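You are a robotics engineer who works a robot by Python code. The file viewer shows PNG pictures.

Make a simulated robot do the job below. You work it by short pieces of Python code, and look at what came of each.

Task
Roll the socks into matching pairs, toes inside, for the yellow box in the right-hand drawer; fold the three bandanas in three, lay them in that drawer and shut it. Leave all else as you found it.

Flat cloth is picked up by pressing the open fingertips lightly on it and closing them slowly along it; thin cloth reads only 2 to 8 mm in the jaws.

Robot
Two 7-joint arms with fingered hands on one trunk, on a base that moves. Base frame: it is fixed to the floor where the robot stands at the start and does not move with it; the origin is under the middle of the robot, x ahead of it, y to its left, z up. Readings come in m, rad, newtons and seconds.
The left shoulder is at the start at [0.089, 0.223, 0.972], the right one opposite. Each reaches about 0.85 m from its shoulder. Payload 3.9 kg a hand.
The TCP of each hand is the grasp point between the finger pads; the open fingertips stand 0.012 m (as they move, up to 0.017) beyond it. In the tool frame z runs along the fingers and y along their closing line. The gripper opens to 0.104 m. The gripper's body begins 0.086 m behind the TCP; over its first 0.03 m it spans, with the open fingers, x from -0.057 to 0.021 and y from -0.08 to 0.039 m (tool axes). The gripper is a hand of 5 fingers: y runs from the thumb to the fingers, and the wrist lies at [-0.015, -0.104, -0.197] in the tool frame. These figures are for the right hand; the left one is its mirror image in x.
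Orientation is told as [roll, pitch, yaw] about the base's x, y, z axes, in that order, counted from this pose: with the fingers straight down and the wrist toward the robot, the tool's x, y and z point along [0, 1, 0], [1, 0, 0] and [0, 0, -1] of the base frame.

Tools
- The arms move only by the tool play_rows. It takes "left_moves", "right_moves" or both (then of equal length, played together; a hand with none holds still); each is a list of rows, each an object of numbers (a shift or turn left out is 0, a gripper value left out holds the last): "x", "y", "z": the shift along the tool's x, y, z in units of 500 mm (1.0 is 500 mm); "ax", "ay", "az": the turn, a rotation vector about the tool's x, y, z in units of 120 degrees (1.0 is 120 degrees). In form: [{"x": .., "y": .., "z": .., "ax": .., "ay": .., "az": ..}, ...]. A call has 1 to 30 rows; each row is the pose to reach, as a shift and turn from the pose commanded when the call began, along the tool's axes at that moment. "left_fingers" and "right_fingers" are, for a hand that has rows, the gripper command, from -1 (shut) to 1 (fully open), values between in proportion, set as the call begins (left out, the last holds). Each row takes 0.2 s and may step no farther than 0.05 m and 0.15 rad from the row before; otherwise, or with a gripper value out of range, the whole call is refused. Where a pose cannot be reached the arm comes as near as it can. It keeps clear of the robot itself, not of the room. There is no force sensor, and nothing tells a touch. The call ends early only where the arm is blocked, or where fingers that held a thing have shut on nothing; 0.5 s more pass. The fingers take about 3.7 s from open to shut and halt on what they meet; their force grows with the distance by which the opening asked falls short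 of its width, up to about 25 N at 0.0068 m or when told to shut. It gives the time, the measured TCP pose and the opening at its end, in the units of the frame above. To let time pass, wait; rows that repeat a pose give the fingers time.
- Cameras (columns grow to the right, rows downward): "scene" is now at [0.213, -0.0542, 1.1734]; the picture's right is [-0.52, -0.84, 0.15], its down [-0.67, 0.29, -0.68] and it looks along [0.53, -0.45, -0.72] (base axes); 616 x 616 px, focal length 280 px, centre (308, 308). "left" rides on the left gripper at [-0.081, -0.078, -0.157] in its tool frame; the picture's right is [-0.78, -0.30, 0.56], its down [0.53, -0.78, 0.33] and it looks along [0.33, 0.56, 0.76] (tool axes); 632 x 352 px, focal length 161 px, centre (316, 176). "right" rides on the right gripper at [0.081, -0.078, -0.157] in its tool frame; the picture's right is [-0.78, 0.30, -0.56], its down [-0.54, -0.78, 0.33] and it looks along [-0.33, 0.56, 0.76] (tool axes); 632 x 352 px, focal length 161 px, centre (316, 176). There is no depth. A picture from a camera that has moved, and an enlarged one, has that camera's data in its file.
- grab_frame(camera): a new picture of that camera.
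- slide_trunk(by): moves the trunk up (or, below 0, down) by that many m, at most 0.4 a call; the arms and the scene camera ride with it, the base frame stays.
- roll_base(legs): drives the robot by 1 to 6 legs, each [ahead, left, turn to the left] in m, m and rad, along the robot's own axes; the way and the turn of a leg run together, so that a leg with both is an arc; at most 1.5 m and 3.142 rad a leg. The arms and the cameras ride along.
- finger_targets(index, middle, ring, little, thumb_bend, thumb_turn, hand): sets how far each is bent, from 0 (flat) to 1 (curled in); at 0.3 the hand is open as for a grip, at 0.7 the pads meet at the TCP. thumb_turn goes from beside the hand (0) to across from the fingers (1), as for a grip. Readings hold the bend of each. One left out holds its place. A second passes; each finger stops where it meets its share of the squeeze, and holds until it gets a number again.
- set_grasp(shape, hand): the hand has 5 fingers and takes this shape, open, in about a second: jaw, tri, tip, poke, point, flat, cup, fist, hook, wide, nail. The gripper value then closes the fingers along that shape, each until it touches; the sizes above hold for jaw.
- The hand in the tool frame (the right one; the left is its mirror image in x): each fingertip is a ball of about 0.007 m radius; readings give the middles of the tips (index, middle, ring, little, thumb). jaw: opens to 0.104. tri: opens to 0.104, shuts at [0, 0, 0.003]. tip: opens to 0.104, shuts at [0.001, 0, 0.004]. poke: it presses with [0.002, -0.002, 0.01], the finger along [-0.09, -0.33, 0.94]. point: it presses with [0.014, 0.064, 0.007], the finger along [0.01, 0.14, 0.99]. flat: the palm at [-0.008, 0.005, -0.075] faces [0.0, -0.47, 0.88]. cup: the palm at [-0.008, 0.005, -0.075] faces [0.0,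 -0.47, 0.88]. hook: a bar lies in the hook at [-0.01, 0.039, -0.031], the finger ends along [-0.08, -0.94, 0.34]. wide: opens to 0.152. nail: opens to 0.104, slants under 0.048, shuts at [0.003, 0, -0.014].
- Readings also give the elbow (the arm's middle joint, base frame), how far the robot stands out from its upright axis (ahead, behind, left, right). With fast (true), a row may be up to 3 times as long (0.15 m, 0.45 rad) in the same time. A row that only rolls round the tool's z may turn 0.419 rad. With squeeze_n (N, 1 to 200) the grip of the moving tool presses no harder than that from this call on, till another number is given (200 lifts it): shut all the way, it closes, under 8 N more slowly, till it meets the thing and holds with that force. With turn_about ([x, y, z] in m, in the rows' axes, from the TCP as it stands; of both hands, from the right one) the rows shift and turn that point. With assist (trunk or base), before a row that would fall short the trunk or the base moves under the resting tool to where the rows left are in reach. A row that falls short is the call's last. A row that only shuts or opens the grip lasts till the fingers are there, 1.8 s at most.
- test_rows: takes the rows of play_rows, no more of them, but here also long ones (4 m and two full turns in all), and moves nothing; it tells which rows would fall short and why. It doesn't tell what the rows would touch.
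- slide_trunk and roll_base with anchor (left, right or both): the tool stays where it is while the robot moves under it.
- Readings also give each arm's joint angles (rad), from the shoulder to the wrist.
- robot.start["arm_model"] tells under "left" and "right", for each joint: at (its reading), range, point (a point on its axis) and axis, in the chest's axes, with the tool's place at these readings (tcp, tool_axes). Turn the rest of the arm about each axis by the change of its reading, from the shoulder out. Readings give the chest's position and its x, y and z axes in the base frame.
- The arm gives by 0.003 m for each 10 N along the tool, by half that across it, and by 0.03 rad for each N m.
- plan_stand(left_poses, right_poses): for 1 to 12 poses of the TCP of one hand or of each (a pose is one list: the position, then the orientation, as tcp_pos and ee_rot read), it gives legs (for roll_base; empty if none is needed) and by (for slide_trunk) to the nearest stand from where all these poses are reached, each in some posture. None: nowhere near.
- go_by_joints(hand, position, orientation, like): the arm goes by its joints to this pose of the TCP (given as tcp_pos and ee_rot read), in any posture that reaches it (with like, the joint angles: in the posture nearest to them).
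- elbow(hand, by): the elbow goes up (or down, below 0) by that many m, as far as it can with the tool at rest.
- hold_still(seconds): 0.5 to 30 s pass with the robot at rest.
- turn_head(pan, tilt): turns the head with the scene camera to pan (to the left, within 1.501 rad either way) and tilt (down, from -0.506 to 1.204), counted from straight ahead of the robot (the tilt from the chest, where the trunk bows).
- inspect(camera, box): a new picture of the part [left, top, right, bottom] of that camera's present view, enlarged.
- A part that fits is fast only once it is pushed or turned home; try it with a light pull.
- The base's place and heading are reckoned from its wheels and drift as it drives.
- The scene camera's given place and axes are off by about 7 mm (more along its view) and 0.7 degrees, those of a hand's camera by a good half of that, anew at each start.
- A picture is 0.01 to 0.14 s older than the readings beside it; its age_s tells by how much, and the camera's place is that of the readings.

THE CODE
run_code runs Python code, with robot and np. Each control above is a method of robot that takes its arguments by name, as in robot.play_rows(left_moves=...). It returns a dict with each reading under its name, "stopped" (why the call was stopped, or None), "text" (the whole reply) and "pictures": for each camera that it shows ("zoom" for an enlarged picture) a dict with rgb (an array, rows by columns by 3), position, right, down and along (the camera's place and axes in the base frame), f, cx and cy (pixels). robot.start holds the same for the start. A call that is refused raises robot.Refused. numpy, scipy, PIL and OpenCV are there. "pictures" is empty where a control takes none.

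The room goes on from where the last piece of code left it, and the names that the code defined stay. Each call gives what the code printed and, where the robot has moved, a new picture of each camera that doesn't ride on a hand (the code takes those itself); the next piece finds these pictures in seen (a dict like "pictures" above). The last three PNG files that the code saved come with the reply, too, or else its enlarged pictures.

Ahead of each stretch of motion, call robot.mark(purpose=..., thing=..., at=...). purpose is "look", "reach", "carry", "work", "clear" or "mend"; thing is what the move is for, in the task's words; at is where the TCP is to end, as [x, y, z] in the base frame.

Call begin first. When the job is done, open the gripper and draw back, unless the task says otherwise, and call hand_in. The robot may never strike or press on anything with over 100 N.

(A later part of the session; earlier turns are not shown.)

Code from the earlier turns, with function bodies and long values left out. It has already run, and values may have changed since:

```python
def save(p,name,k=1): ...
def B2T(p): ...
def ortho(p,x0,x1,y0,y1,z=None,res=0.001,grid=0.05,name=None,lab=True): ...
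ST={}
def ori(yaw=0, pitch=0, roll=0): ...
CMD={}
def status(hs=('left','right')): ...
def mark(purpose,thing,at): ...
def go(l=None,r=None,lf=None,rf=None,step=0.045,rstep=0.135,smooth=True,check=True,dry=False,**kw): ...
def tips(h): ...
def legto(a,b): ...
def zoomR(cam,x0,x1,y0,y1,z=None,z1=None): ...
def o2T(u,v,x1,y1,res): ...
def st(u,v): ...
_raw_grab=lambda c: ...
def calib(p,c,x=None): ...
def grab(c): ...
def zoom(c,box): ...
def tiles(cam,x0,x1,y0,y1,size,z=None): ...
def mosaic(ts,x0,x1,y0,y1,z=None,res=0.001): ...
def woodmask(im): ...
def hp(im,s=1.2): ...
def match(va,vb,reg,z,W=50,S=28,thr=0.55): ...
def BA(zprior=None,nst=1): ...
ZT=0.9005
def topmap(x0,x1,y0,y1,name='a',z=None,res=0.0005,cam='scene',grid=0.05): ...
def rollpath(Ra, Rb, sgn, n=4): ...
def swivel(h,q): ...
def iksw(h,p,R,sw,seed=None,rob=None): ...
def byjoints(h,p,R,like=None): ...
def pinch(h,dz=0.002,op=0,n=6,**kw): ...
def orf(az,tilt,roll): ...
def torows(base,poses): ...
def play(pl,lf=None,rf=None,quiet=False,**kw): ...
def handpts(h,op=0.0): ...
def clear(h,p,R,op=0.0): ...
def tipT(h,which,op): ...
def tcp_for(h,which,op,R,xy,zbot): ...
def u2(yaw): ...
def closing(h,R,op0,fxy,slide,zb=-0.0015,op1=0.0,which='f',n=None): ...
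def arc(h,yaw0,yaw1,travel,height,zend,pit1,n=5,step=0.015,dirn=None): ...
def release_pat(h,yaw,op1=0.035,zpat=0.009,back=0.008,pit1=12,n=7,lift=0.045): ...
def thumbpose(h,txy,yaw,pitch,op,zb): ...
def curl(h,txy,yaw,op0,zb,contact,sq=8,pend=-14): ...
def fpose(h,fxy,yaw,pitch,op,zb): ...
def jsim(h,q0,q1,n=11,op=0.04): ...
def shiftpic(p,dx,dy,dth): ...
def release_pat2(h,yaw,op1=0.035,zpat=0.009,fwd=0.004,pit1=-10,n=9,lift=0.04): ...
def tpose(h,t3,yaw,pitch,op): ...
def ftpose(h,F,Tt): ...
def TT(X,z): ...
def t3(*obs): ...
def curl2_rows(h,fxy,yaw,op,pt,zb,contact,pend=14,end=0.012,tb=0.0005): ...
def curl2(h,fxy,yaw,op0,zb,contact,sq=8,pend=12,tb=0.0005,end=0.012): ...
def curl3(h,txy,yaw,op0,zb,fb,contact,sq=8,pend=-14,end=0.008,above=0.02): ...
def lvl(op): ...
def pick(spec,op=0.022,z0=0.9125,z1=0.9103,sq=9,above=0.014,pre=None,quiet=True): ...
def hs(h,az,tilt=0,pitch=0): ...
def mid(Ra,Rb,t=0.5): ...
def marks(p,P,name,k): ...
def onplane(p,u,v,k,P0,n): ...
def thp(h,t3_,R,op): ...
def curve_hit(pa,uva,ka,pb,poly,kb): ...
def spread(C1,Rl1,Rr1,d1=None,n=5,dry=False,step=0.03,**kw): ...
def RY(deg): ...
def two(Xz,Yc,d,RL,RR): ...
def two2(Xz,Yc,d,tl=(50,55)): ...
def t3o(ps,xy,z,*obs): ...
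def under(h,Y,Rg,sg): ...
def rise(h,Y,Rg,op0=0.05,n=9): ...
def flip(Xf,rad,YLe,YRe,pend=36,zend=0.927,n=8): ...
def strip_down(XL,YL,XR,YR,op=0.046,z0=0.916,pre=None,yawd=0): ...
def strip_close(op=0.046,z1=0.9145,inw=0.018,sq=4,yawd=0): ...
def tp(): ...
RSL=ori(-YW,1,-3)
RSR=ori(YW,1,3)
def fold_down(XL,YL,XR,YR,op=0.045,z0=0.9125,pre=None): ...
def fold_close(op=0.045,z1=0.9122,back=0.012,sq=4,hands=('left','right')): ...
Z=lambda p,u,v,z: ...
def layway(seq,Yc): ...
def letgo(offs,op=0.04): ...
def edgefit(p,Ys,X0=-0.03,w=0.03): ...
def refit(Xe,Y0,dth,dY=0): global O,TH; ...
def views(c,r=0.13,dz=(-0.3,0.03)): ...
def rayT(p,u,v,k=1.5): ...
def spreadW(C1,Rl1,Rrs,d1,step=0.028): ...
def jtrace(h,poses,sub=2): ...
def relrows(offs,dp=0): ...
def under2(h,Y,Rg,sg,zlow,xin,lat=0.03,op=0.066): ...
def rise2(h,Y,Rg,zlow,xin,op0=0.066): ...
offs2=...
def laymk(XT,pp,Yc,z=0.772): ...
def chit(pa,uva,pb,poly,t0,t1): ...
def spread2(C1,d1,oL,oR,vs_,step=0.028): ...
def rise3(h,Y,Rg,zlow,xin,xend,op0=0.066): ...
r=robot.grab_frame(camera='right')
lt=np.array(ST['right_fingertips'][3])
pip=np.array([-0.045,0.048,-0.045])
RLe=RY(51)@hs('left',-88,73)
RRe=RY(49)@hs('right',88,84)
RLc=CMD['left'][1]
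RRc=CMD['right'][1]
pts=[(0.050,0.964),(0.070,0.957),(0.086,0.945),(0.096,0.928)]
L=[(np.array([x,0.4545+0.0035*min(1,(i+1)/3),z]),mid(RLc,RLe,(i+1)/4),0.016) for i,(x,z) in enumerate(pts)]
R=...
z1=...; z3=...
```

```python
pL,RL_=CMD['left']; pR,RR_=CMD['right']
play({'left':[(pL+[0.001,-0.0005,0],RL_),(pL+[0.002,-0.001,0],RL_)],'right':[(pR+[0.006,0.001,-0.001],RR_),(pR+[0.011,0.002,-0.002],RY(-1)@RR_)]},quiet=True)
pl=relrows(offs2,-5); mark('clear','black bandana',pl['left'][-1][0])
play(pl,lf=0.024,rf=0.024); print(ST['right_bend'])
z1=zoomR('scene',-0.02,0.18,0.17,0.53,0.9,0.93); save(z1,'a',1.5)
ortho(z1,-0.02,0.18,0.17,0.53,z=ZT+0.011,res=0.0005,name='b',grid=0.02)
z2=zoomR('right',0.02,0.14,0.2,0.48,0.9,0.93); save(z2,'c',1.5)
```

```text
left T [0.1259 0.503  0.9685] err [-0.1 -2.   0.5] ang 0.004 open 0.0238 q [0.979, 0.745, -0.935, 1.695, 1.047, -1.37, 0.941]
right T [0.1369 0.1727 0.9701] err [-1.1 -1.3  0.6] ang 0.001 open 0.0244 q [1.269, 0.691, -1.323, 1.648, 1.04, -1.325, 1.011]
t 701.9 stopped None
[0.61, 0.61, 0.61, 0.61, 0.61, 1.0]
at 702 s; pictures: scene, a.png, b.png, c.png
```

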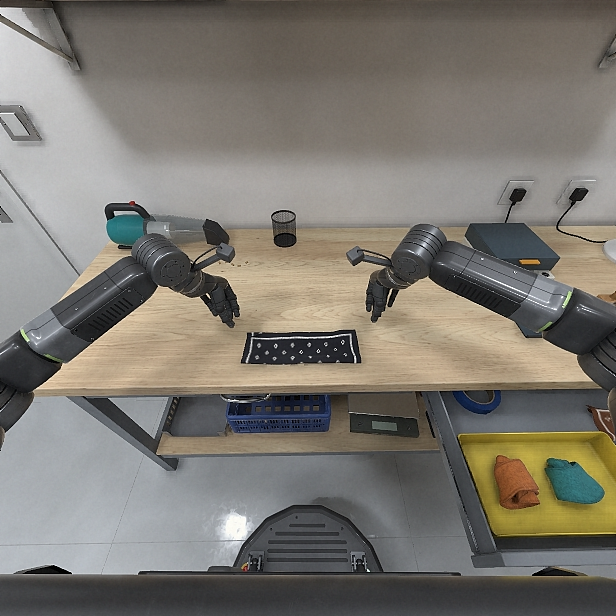

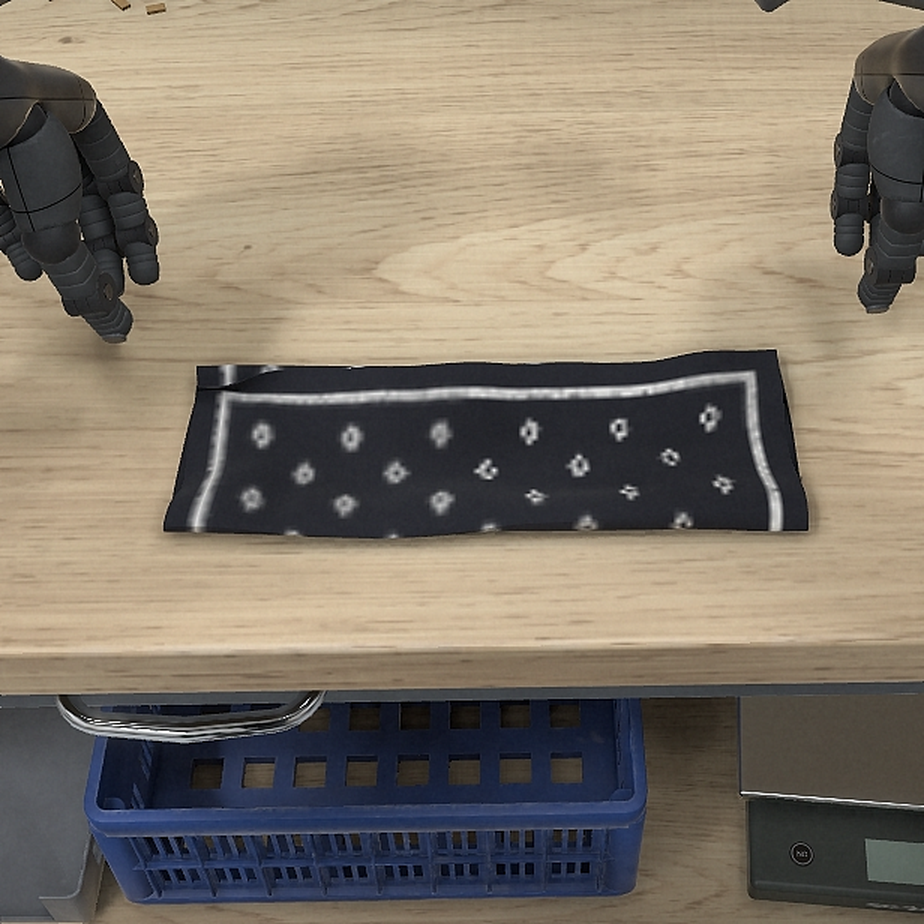

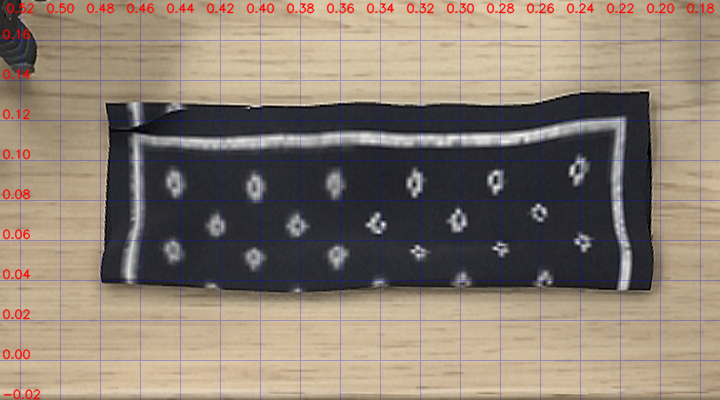

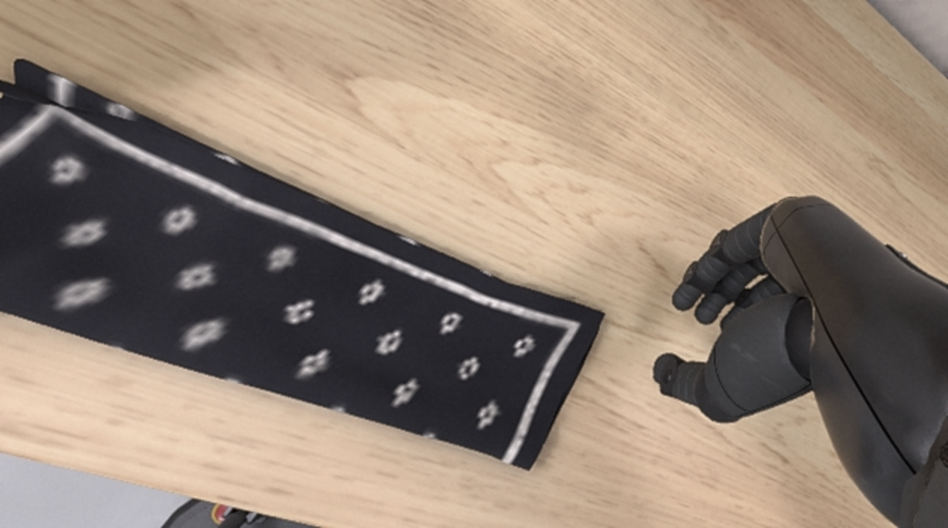

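```python
mark('reach','black bandana',[0.116,0.433,0.9125])
fold_down(0.115,0.434,0.119,0.250,z0=0.9128); tp()
fold_close(z1=0.9126); tp(); print(ST['left_bend'],ST['right_bend'])
p1=zoomR('scene',0.0,0.16,0.18,0.51,ZT,ZT+0.05); save(p1,'a',1.5)
a=zoomR('left',0.02,0.16,0.385,0.495,ZT,ZT+0.03); save(a,'b',1.5)
b=zoomR('right',0.02,0.16,0.19,0.30,ZT,ZT+0.03); save(b,'c',1.5)
```

```text
left T [0.1143 0.432  0.9137] err [-0.7 -2.   0.9] ang 0.002 open 0.0442 q [0.915, 0.618, -1.131, 1.813, 0.611, -1.257, 0.908]
right T [0.1186 0.2484 0.913 ] err [-0.4 -1.6  0.2] ang 0.002 open 0.0432 q [1.145, 0.606, -1.428, 1.759, 0.698, -1.133, 1.054]
t 704.3 stopped None
left [[0.1424, 0.4195, 0.9098], [0.1453, 0.436, 0.9087], [0.1502, 0.4526, 0.9112], [0.0844, 0.438, 0.9106]] 0.0442
right [[0.1464, 0.2601, 0.9079], [0.1497, 0.2426, 0.9078], [0.1526, 0.2285, 0.9109], [0.0891, 0.2427, 0.9105]] 0.0432
left T [0.1032 0.4346 0.915 ] err [-0.1 -1.9  2.4] ang 0.004 open 0.0 q [0.899, 0.641, -1.127, 1.859, 0.604, -1.269, 0.925]
right T [0.107  0.2471 0.9142] err [-0.3 -0.4  1.6] ang 0.002 open 0.0 q [1.133, 0.627, -1.426, 1.81, 0.681, -1.148, 1.077]
t 707.0 stopped None
left [[0.1051, 0.4276, 0.9114], [0.1102, 0.4436, 0.9092], [0.1084, 0.4615, 0.9125], [0.0938, 0.4357, 0.9104]] 0.0
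right [[0.1088, 0.2551, 0.9111], [0.1102, 0.2355, 0.9094], [0.1132, 0.2199, 0.9123], [0.1015, 0.2453, 0.9105]] 0.0
[0.69, 0.7, 0.72, 0.72, 0.7, 1.0] [0.69, 0.71, 0.72, 0.72, 0.32, 1.0]
at 707 s; pictures: scene, a.png, b.png, c.png
```

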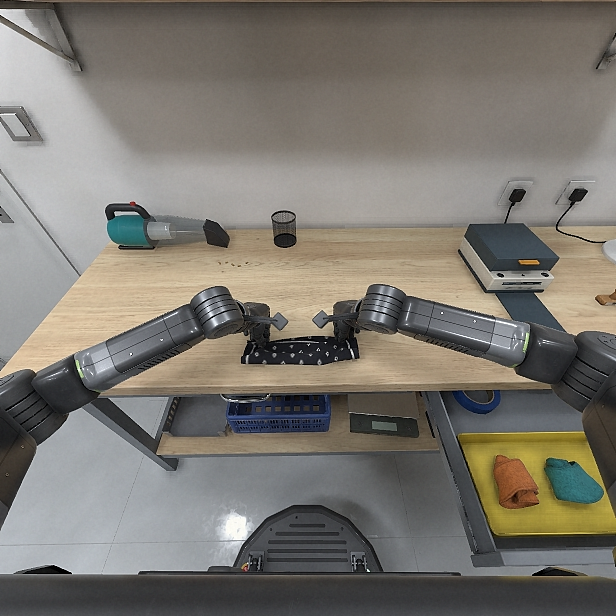

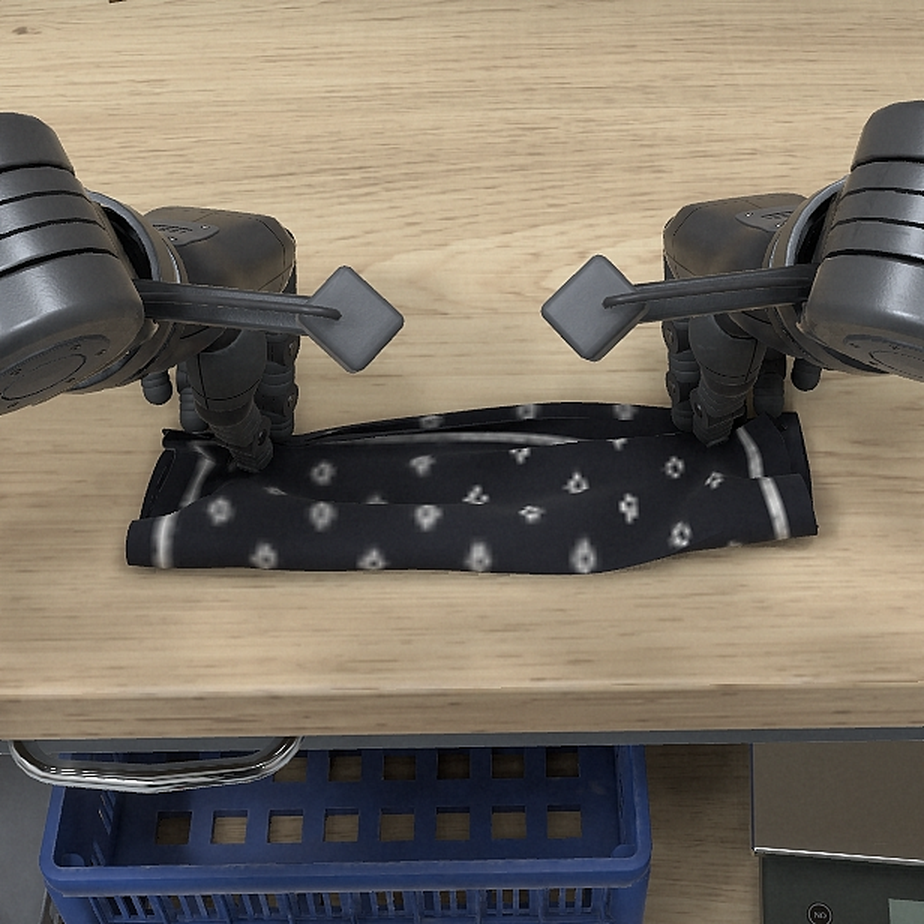

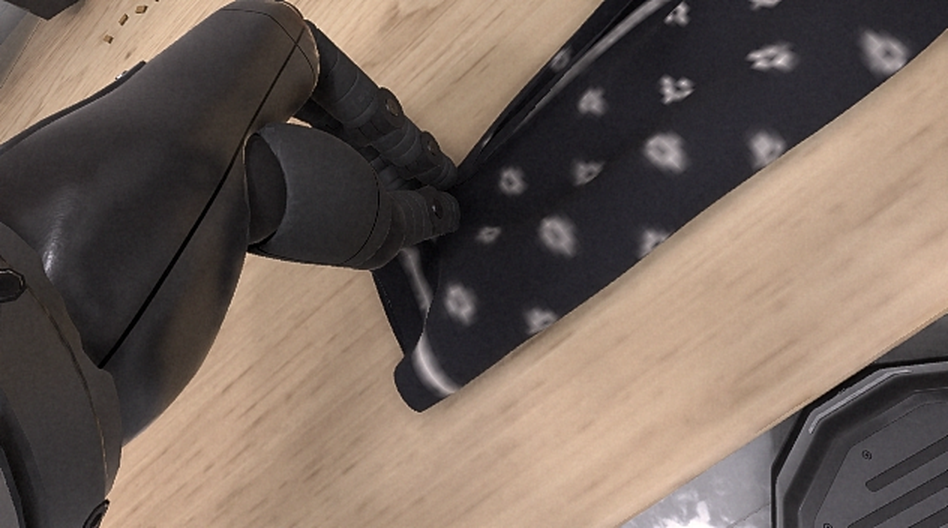

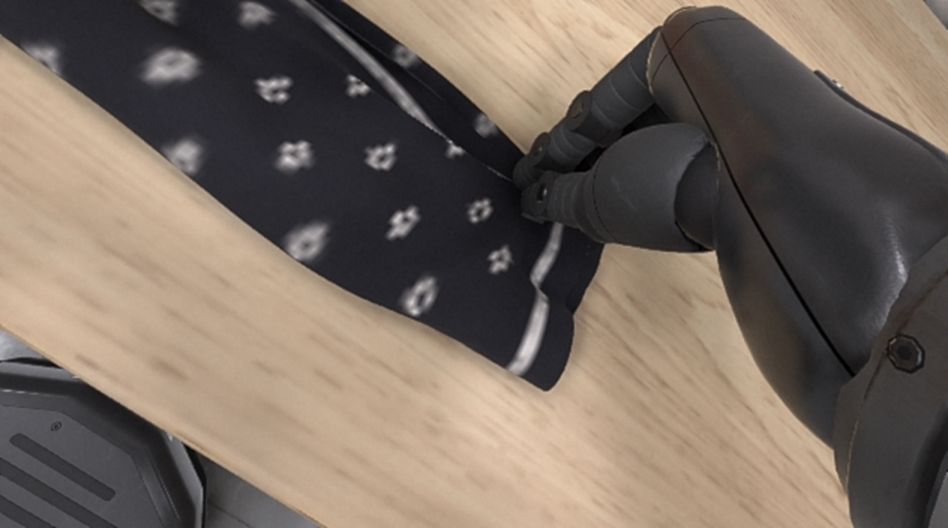

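```python
a=zoomR('scene',0.05,0.14,0.19,0.30,ZT,ZT+0.03); save(a,'a',1.5)
b=zoomR('left',0.07,0.14,0.20,0.33,ZT,ZT+0.03); save(b,'b',1.5)
c=zoomR('right',0.07,0.14,0.36,0.48,ZT,ZT+0.03); save(c,'c',1.5)
print(ST['right_fingertips'],ST['left_fingertips'])
```

```text
[[0.0072, 0.0035, 0.0034], [-0.0123, 0.0008, 0.0042], [-0.028, 0.0005, 0.0004], [-0.0437, 0.0007, -0.0117], [-0.0009, -0.0057, 0.0038]] [[-0.0062, 0.0033, 0.0039], [0.0106, 0.0051, 0.0051], [0.0275, -0.0004, 0.001], [0.0421, 0.002, -0.0117], [-0.0006, -0.0094, 0.0048]]
at 707 s; pictures: a.png, b.png, c.png
```

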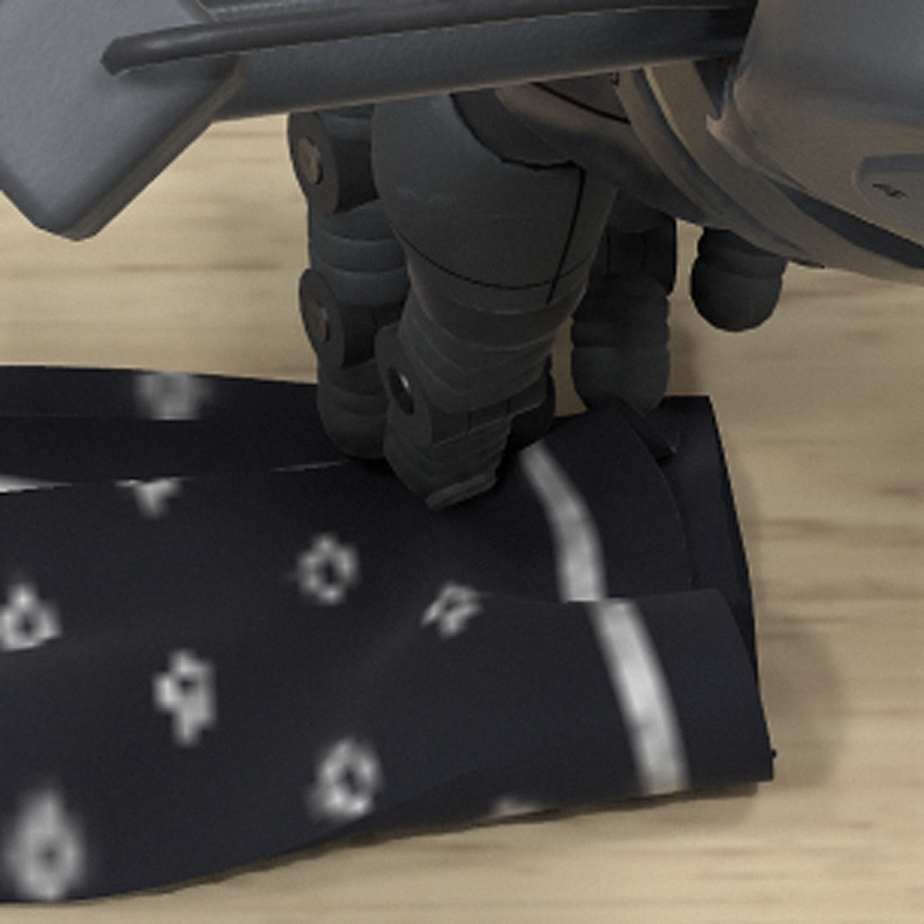

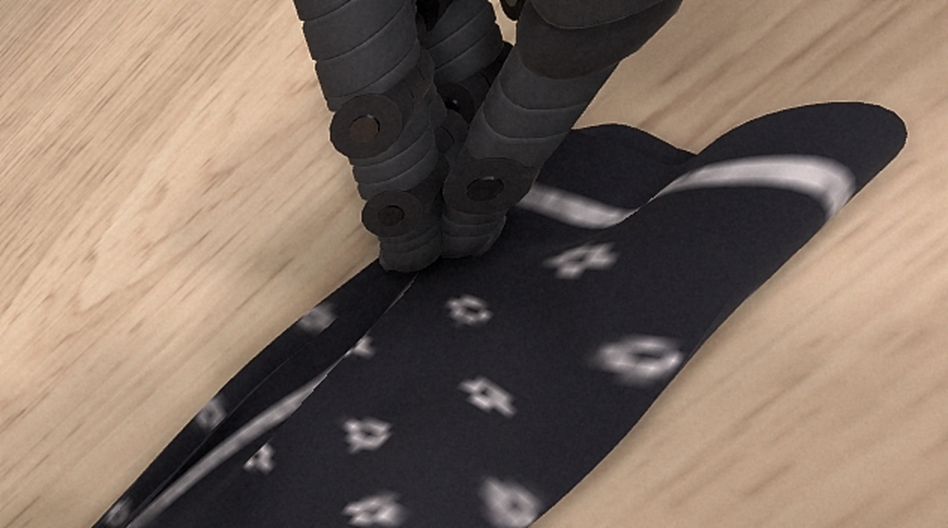

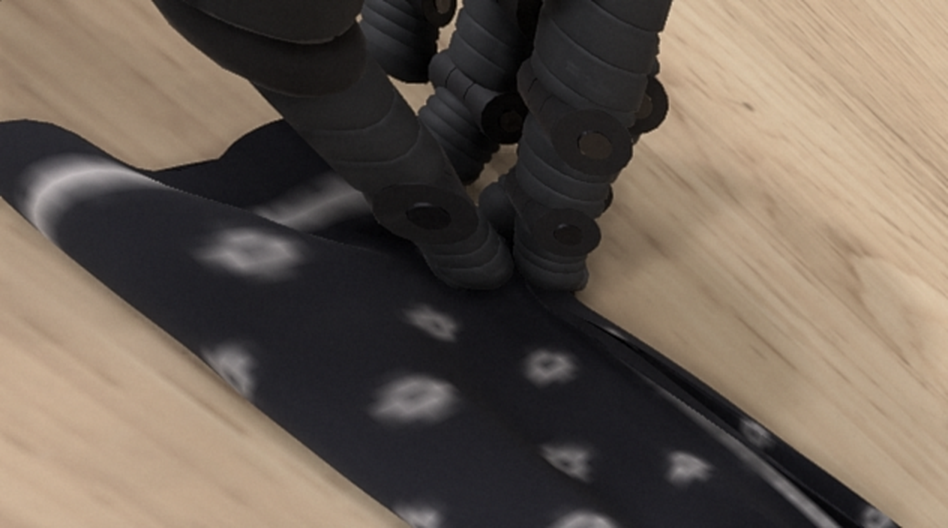

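```python
a=zoomR('scene',0.05,0.14,0.38,0.49,ZT,ZT+0.03); save(a,'a',1.5)
b=zoomR('left',0.085,0.12,0.41,0.45,ZT,ZT+0.025); save(b,'b',1.5)
c=zoomR('right',0.09,0.125,0.23,0.27,ZT,ZT+0.025); save(c,'c',1.5)
```

```text
at 707 s; pictures: a.png, b.png, c.png
```

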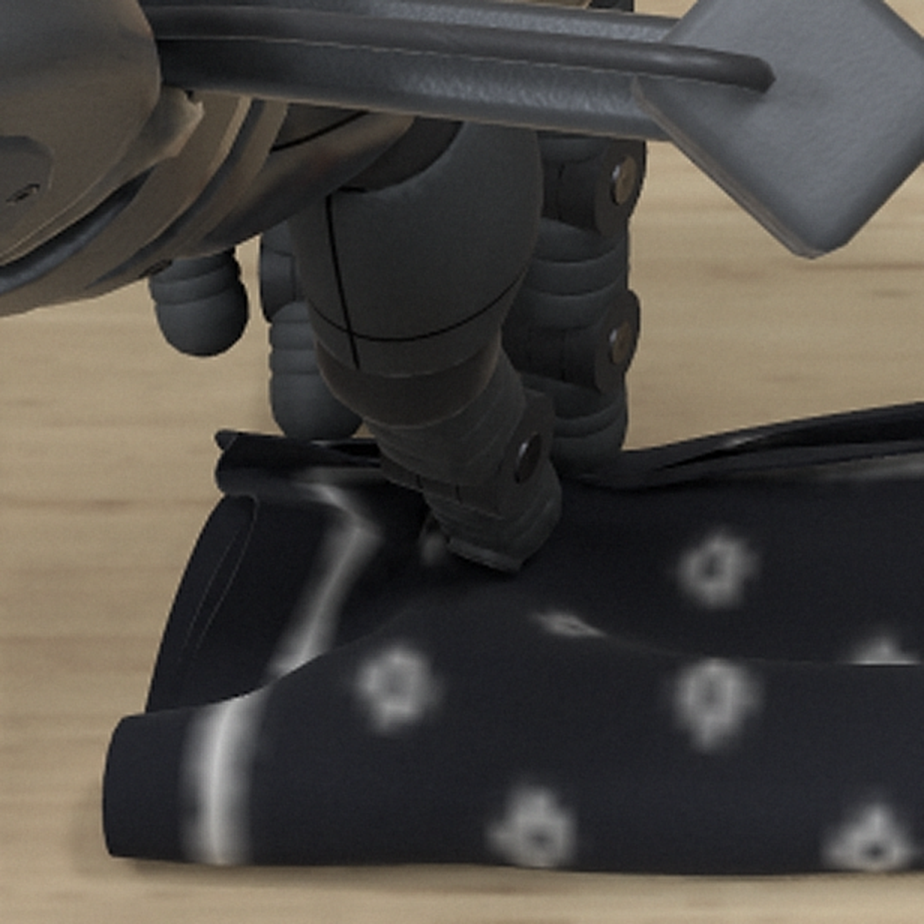

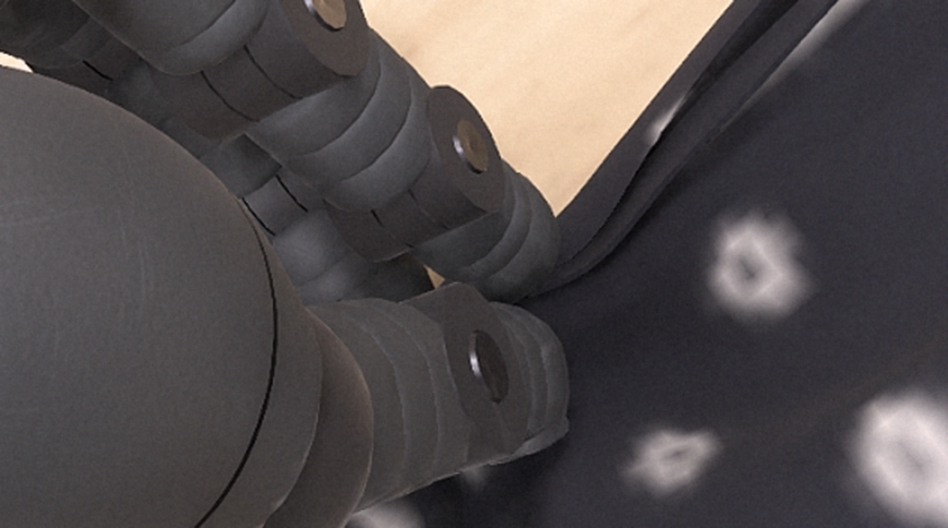

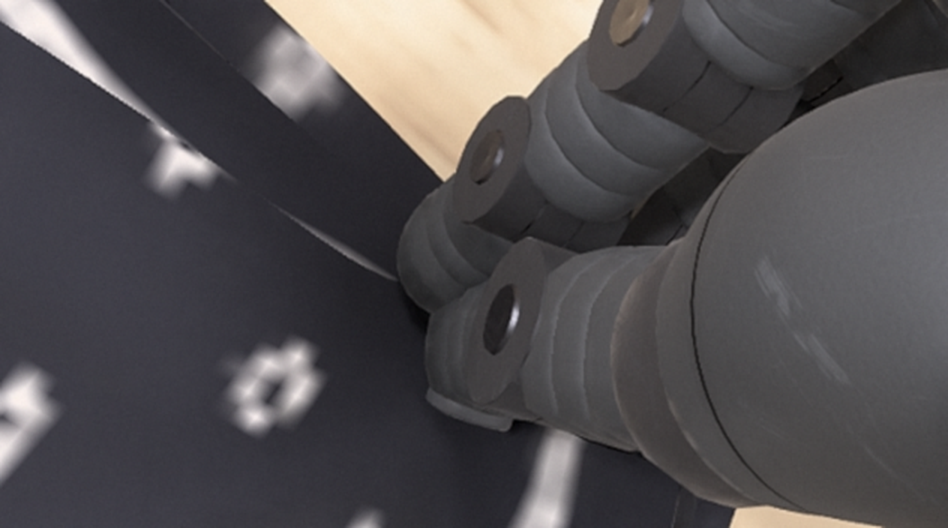

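```python
status()
pl=grab('left'); pr=grab('right'); ps=grab('scene')
save(pl,'l.png',2); save(pr,'r.png',2)
zoomR('scene',-0.03,0.22,0.15,0.53,0.9,0.95)
```

```text
left T [0.1032 0.4346 0.915 ] err [-0.1 -1.9  2.4] ang 0.004 open 0.0 q [0.899, 0.641, -1.127, 1.859, 0.604, -1.269, 0.925]
right T [0.107  0.2471 0.9142] err [-0.3 -0.4  1.6] ang 0.002 open 0.0 q [1.133, 0.627, -1.426, 1.81, 0.681, -1.148, 1.077]
t 707.0 stopped None
at 707 s; pictures: l.png.png, r.png.png
```

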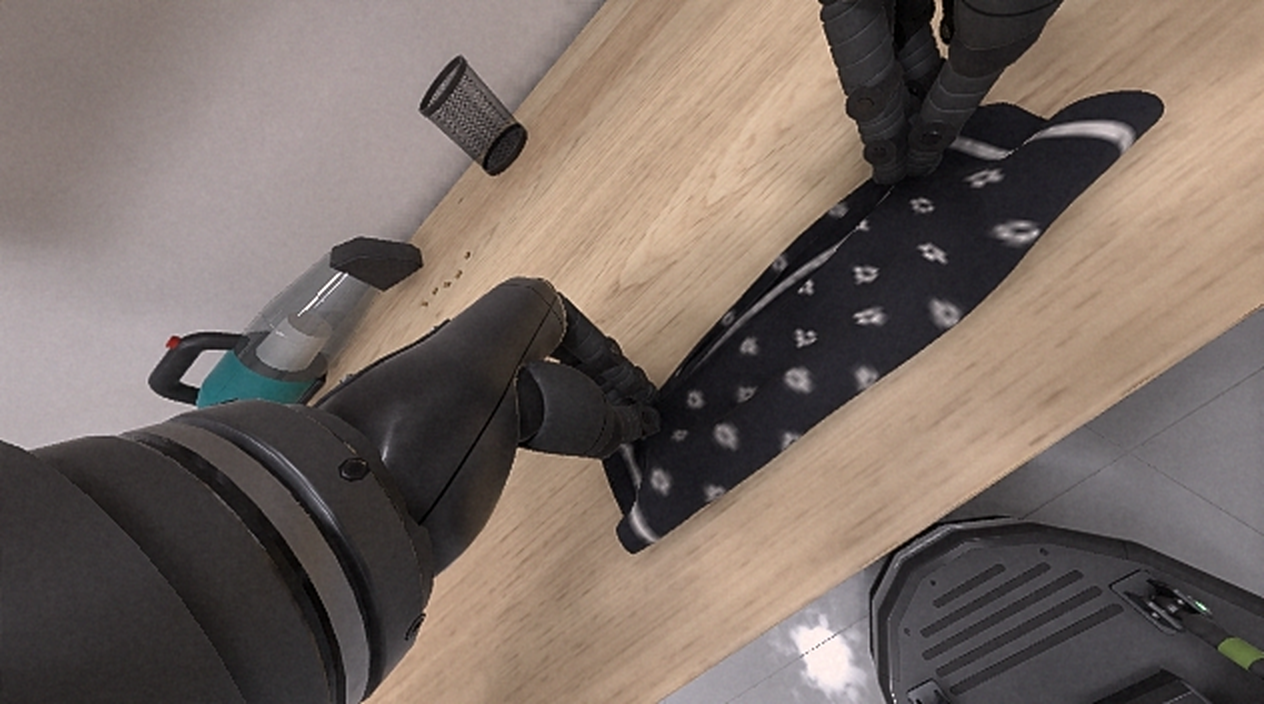

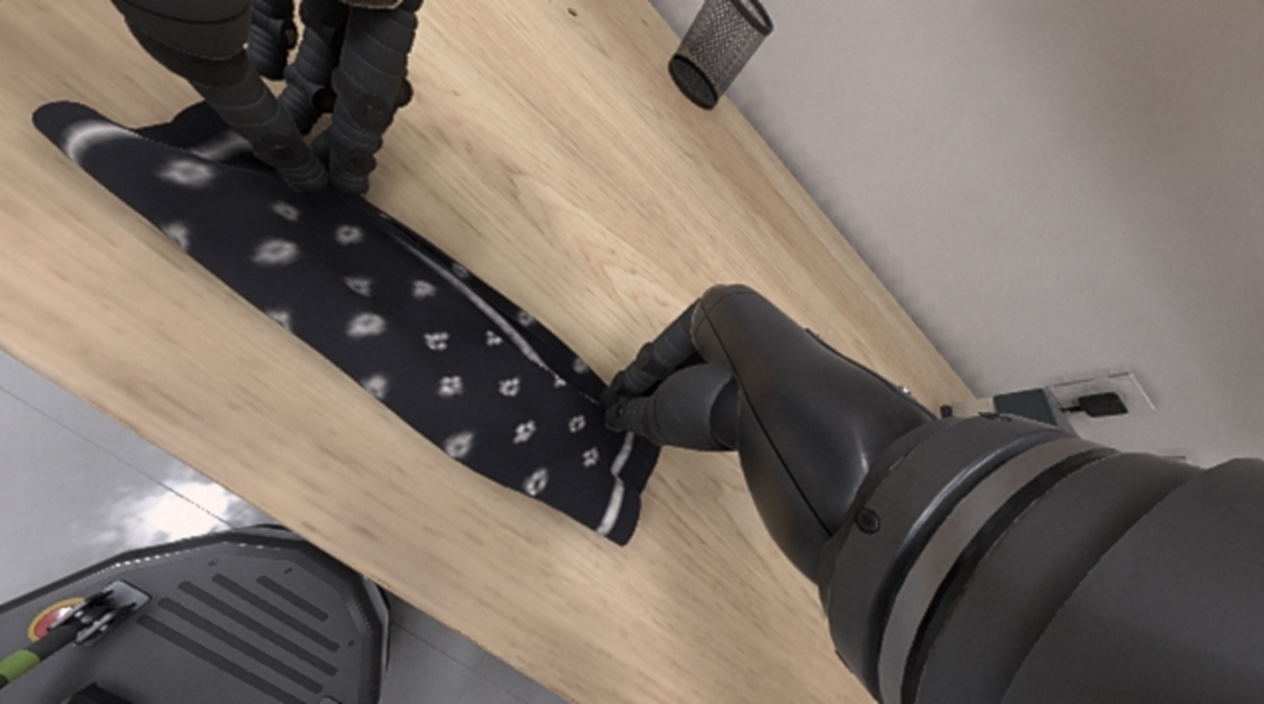

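```python
import inspect as _i
a=zoom('right',[100,40,260,130]); b=zoom('left',[380,40,560,140]); 
c=zoomR('scene',-0.0,0.18,0.17,0.51,0.9,0.95)
```

```text
at 707 s; pictures: 1597_zoom.png, 1598_zoom.png, 1600_zoom.png
```

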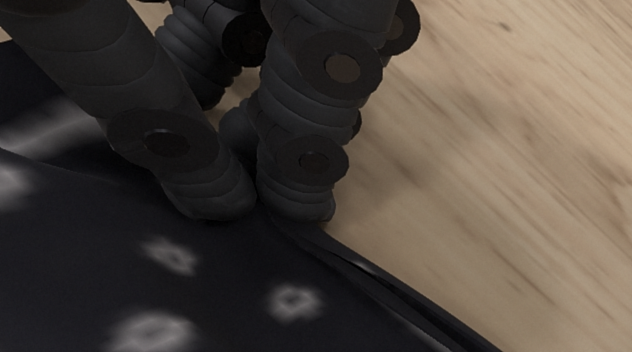

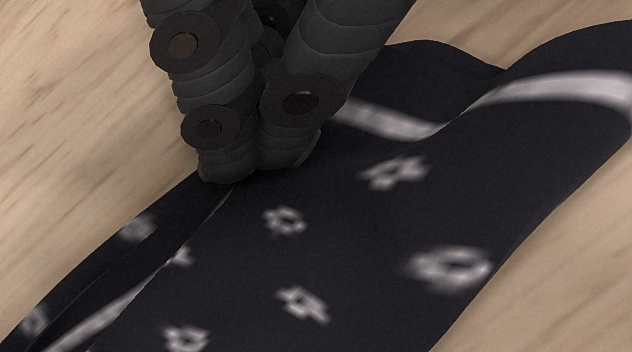

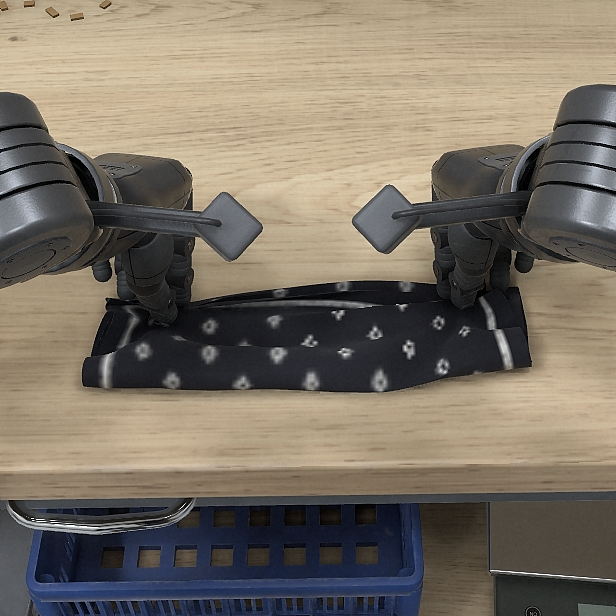

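```python
mark('mend','black bandana',[0.118,0.34,0.945])
op=0.045; n=9; pl={}
for h in ('left','right'):
    p,R=CMD[h]; d=R[:,1]*np.array([1,1,0]); d/=np.linalg.norm(d); pl[h]=[]
    for i in range(n):
        o=min(op,0.0056*(i+1)); q=p+d*0.012*(o/op); q=q.copy(); q[2]=0.9127+0.0002*i; pl[h].append((q,R))
    q=pl[h][-1][0]
    pl[h]+=[(q+np.array([0,0,0.008]),R),(q+np.array([0,0,0.03]),R)]
play(pl,lf=op,rf=op)
a=zoomR('right',0.02,0.15,0.36,0.50,0.9,0.93); b=zoomR('left',0.02,0.15,0.19,0.32,0.9,0.93); c=zoomR('scene',-0.0,0.18,0.17,0.51,0.9,0.95)
```

```text
left T [0.1141 0.4325 0.9441] err [-0.9 -1.5 -0.2] ang 0.004 open 0.0464 q [0.972, 0.628, -1.119, 1.85, 0.67, -1.316, 0.909]
right T [0.1182 0.2491 0.9441] err [-0.8 -0.9 -0.2] ang 0.003 open 0.0452 q [1.185, 0.613, -1.391, 1.799, 0.75, -1.196, 1.04]
t 710.1 stopped None
at 710 s; pictures: scene, 1603_zoom.png, 1605_zoom.png, 1607_zoom.png
```

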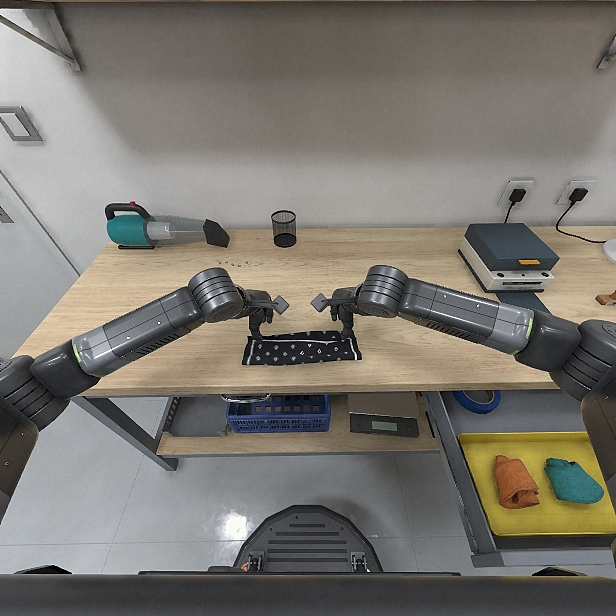

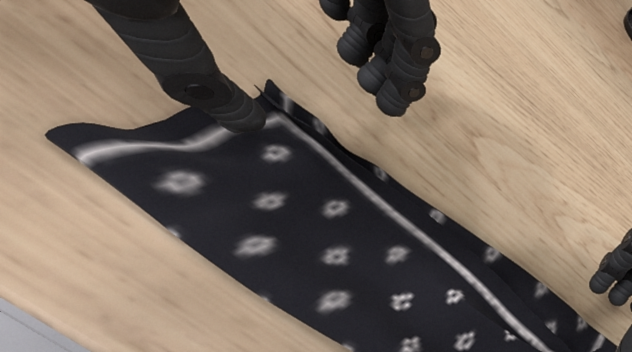

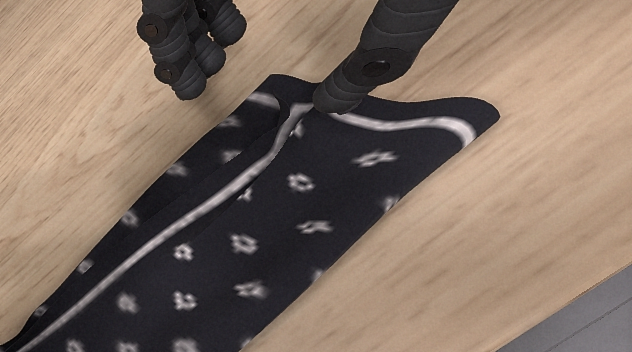

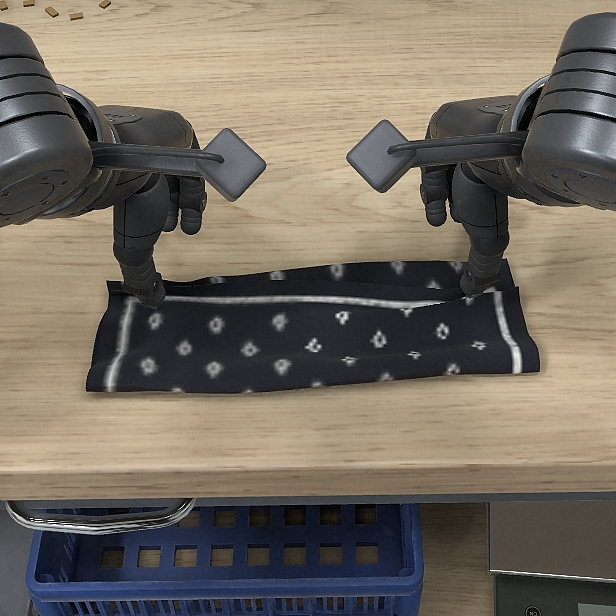

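```python
ortho(c,-0.02,0.18,0.17,0.52,z=0.905,res=0.0004,grid=0.02,name='o_s')
a2=zoomR('right',0.07,0.14,0.40,0.49,0.9,0.915); b2=zoomR('left',0.07,0.15,0.20,0.29,0.9,0.915)
def gam(p,g=0.55): return (255*(p['rgb']/255.)**g).astype(np.uint8)
save(gam(a2),'a2',1.5); save(gam(b2),'b2',1.5)
```

```text
at 710 s; pictures: o_s.png, a2.png, b2.png
```

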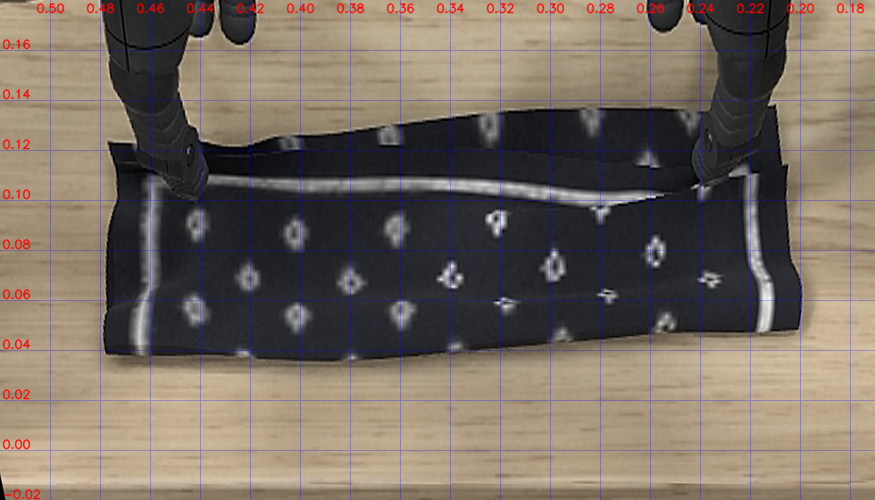

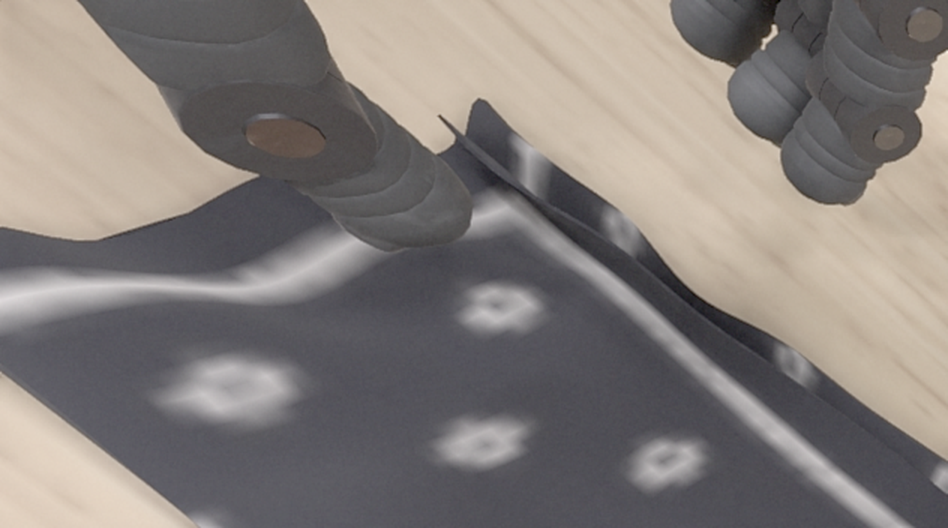

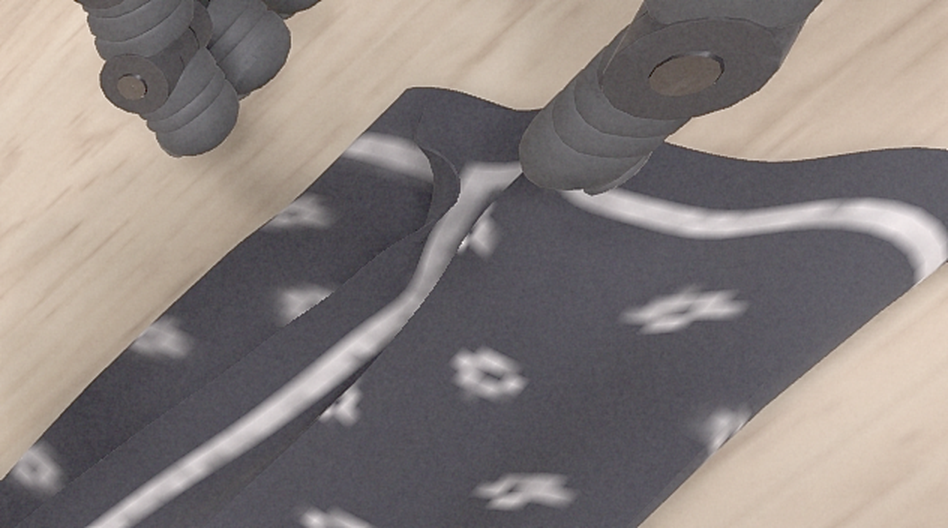

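```python
print([k for k in ST.keys()])
for k,v in ST.items():
    if 'tip' in k or 'finger' in k or 'bend' in k: print(k,np.round(np.array(v),4).tolist() if not isinstance(v,dict) else v)
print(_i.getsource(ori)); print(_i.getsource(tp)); print(np.round(RSL,3)); print(np.round(RSR,3))
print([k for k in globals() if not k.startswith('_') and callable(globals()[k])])
print(ST['text'][:2500])
```

```text
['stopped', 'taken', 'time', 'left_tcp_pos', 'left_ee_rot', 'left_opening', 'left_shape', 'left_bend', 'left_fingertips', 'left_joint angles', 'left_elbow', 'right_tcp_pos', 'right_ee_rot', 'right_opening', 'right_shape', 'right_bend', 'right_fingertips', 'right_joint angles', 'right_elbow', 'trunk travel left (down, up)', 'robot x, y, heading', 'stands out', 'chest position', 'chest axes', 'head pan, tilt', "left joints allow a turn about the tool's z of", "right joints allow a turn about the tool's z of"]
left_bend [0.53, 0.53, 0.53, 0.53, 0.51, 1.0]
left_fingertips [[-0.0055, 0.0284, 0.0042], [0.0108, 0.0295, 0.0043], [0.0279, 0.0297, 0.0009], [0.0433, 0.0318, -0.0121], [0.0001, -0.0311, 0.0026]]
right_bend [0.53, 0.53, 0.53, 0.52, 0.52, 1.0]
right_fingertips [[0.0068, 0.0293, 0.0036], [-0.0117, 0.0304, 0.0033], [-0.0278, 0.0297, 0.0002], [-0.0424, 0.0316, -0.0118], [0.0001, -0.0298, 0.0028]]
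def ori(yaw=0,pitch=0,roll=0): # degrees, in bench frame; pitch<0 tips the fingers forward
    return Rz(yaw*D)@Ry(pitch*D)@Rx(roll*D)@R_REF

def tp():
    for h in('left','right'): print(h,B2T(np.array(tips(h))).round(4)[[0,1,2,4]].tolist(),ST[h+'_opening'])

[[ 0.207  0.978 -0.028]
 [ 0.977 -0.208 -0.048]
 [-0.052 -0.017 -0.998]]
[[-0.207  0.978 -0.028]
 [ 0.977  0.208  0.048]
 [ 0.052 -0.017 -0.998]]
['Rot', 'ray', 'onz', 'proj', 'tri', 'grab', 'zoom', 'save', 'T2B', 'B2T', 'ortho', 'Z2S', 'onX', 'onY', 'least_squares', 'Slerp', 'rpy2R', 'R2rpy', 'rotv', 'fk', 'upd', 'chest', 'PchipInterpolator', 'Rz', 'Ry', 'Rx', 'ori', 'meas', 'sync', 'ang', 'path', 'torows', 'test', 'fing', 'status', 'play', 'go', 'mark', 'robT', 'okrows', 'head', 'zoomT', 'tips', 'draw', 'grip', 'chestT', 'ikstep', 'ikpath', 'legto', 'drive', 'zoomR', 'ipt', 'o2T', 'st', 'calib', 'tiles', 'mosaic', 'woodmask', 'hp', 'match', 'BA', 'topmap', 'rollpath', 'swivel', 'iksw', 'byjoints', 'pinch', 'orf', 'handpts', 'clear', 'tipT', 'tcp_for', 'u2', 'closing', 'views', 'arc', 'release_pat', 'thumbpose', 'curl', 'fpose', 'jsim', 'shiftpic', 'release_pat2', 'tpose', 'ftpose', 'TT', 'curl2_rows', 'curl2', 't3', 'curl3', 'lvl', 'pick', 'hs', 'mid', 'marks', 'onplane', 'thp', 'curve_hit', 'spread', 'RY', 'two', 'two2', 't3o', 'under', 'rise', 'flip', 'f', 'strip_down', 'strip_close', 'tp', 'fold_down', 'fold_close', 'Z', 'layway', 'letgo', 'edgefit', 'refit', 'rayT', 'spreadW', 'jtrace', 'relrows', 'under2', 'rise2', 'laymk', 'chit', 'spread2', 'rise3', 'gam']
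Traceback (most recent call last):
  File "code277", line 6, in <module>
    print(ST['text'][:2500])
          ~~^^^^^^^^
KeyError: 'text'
at 710 s; pictures: none, as the robot has not moved
```

```python
RSL2=RY(1.0)@RSL; RSR2=RY(1.0)@RSR
mark('reach','black bandana',[0.114,0.34,0.912])
go(l=[([0.1115,0.433,0.921],RSL2,0.014),([0.111,0.433,0.9115],RSL2,0.007)],r=[([0.118,0.249,0.921],RSR2,0.014),([0.118,0.249,0.9115],RSR2,0.007)])
tp()
a2=zoomR('right',0.06,0.16,0.39,0.48,0.9,0.92); b2=zoomR('left',0.06,0.16,0.20,0.29,0.9,0.92)
save(gam(a2),'a2',1.5); save(gam(b2),'b2',1.5)
```

```text
left T [0.1113 0.431  0.9137] err [ 0.3 -2.   2.2] ang 0.005 open 0.0464 q [0.92, 0.618, -1.138, 1.815, 0.625, -1.262, 0.913]
right T [0.1177 0.2479 0.9129] err [-0.3 -1.1  1.4] ang 0.005 open 0.0452 q [1.148, 0.606, -1.429, 1.756, 0.716, -1.134, 1.049]
t 711.2 stopped None
left [[0.1377, 0.4195, 0.909], [0.1422, 0.4361, 0.9105], [0.146, 0.452, 0.9104], [0.0808, 0.4374, 0.912]] 0.0464
right [[0.1448, 0.2608, 0.9088], [0.1482, 0.2433, 0.9091], [0.1524, 0.227, 0.9103], [0.0884, 0.242, 0.911]] 0.0452
at 711 s; pictures: scene, a2.png, b2.png
```

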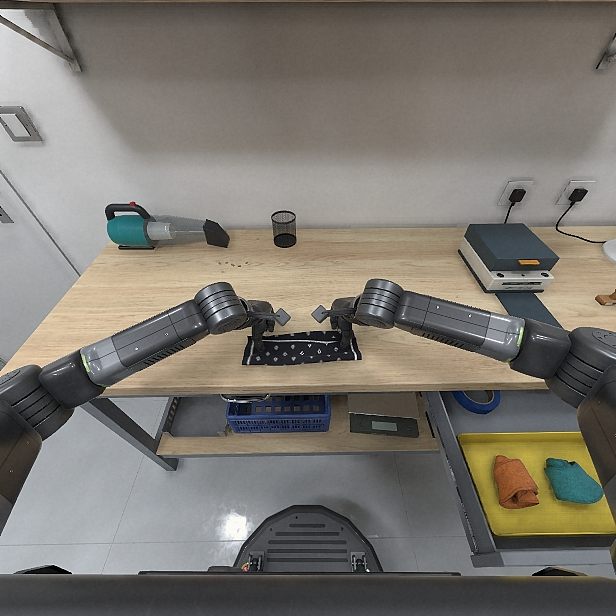

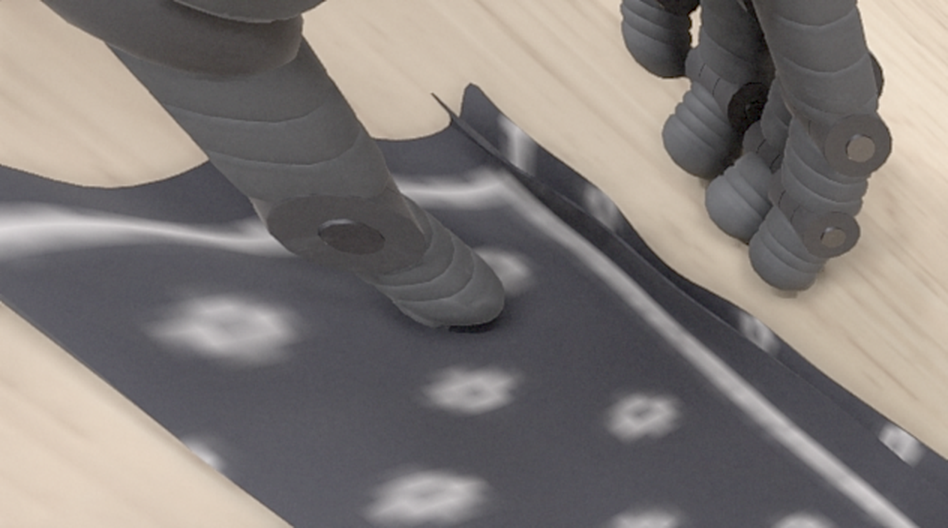

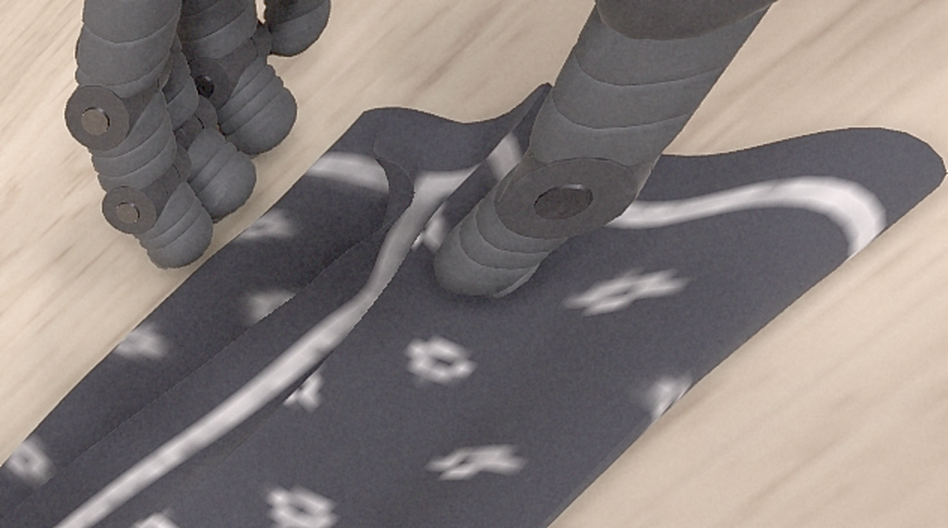

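```python
mark('work','black bandana',[0.094,0.34,0.912])
fold_close(op=0.045,z1=0.9115,back=0.0205,sq=4)
tp()
a2=zoomR('right',0.05,0.14,0.39,0.48,0.9,0.93); b2=zoomR('left',0.05,0.14,0.20,0.29,0.9,0.93)
save(gam(a2),'a2',1.5); save(gam(b2),'b2',1.5)
c=zoomR('scene',-0.0,0.18,0.17,0.51,0.9,0.95); save(gam(c,0.7),'c',1.5)
```

```text
left T [0.0914 0.435  0.9144] err [ 0.5 -2.3  2.9] ang 0.007 open 0.0 q [0.892, 0.654, -1.134, 1.894, 0.606, -1.285, 0.946]
right T [0.0973 0.2447 0.9136] err [-0.6 -0.   2.1] ang 0.004 open 0.0 q [1.129, 0.642, -1.428, 1.836, 0.691, -1.162, 1.084]
t 713.9 stopped None
left [[0.0958, 0.4277, 0.9095], [0.0983, 0.4441, 0.9087], [0.0969, 0.463, 0.9115], [0.0816, 0.4363, 0.9107]] 0.0
right [[0.1027, 0.2517, 0.9079], [0.1049, 0.2344, 0.9087], [0.103, 0.2168, 0.9119], [0.0864, 0.2437, 0.9105]] 0.0
at 714 s; pictures: scene, a2.png, b2.png, c.png
```

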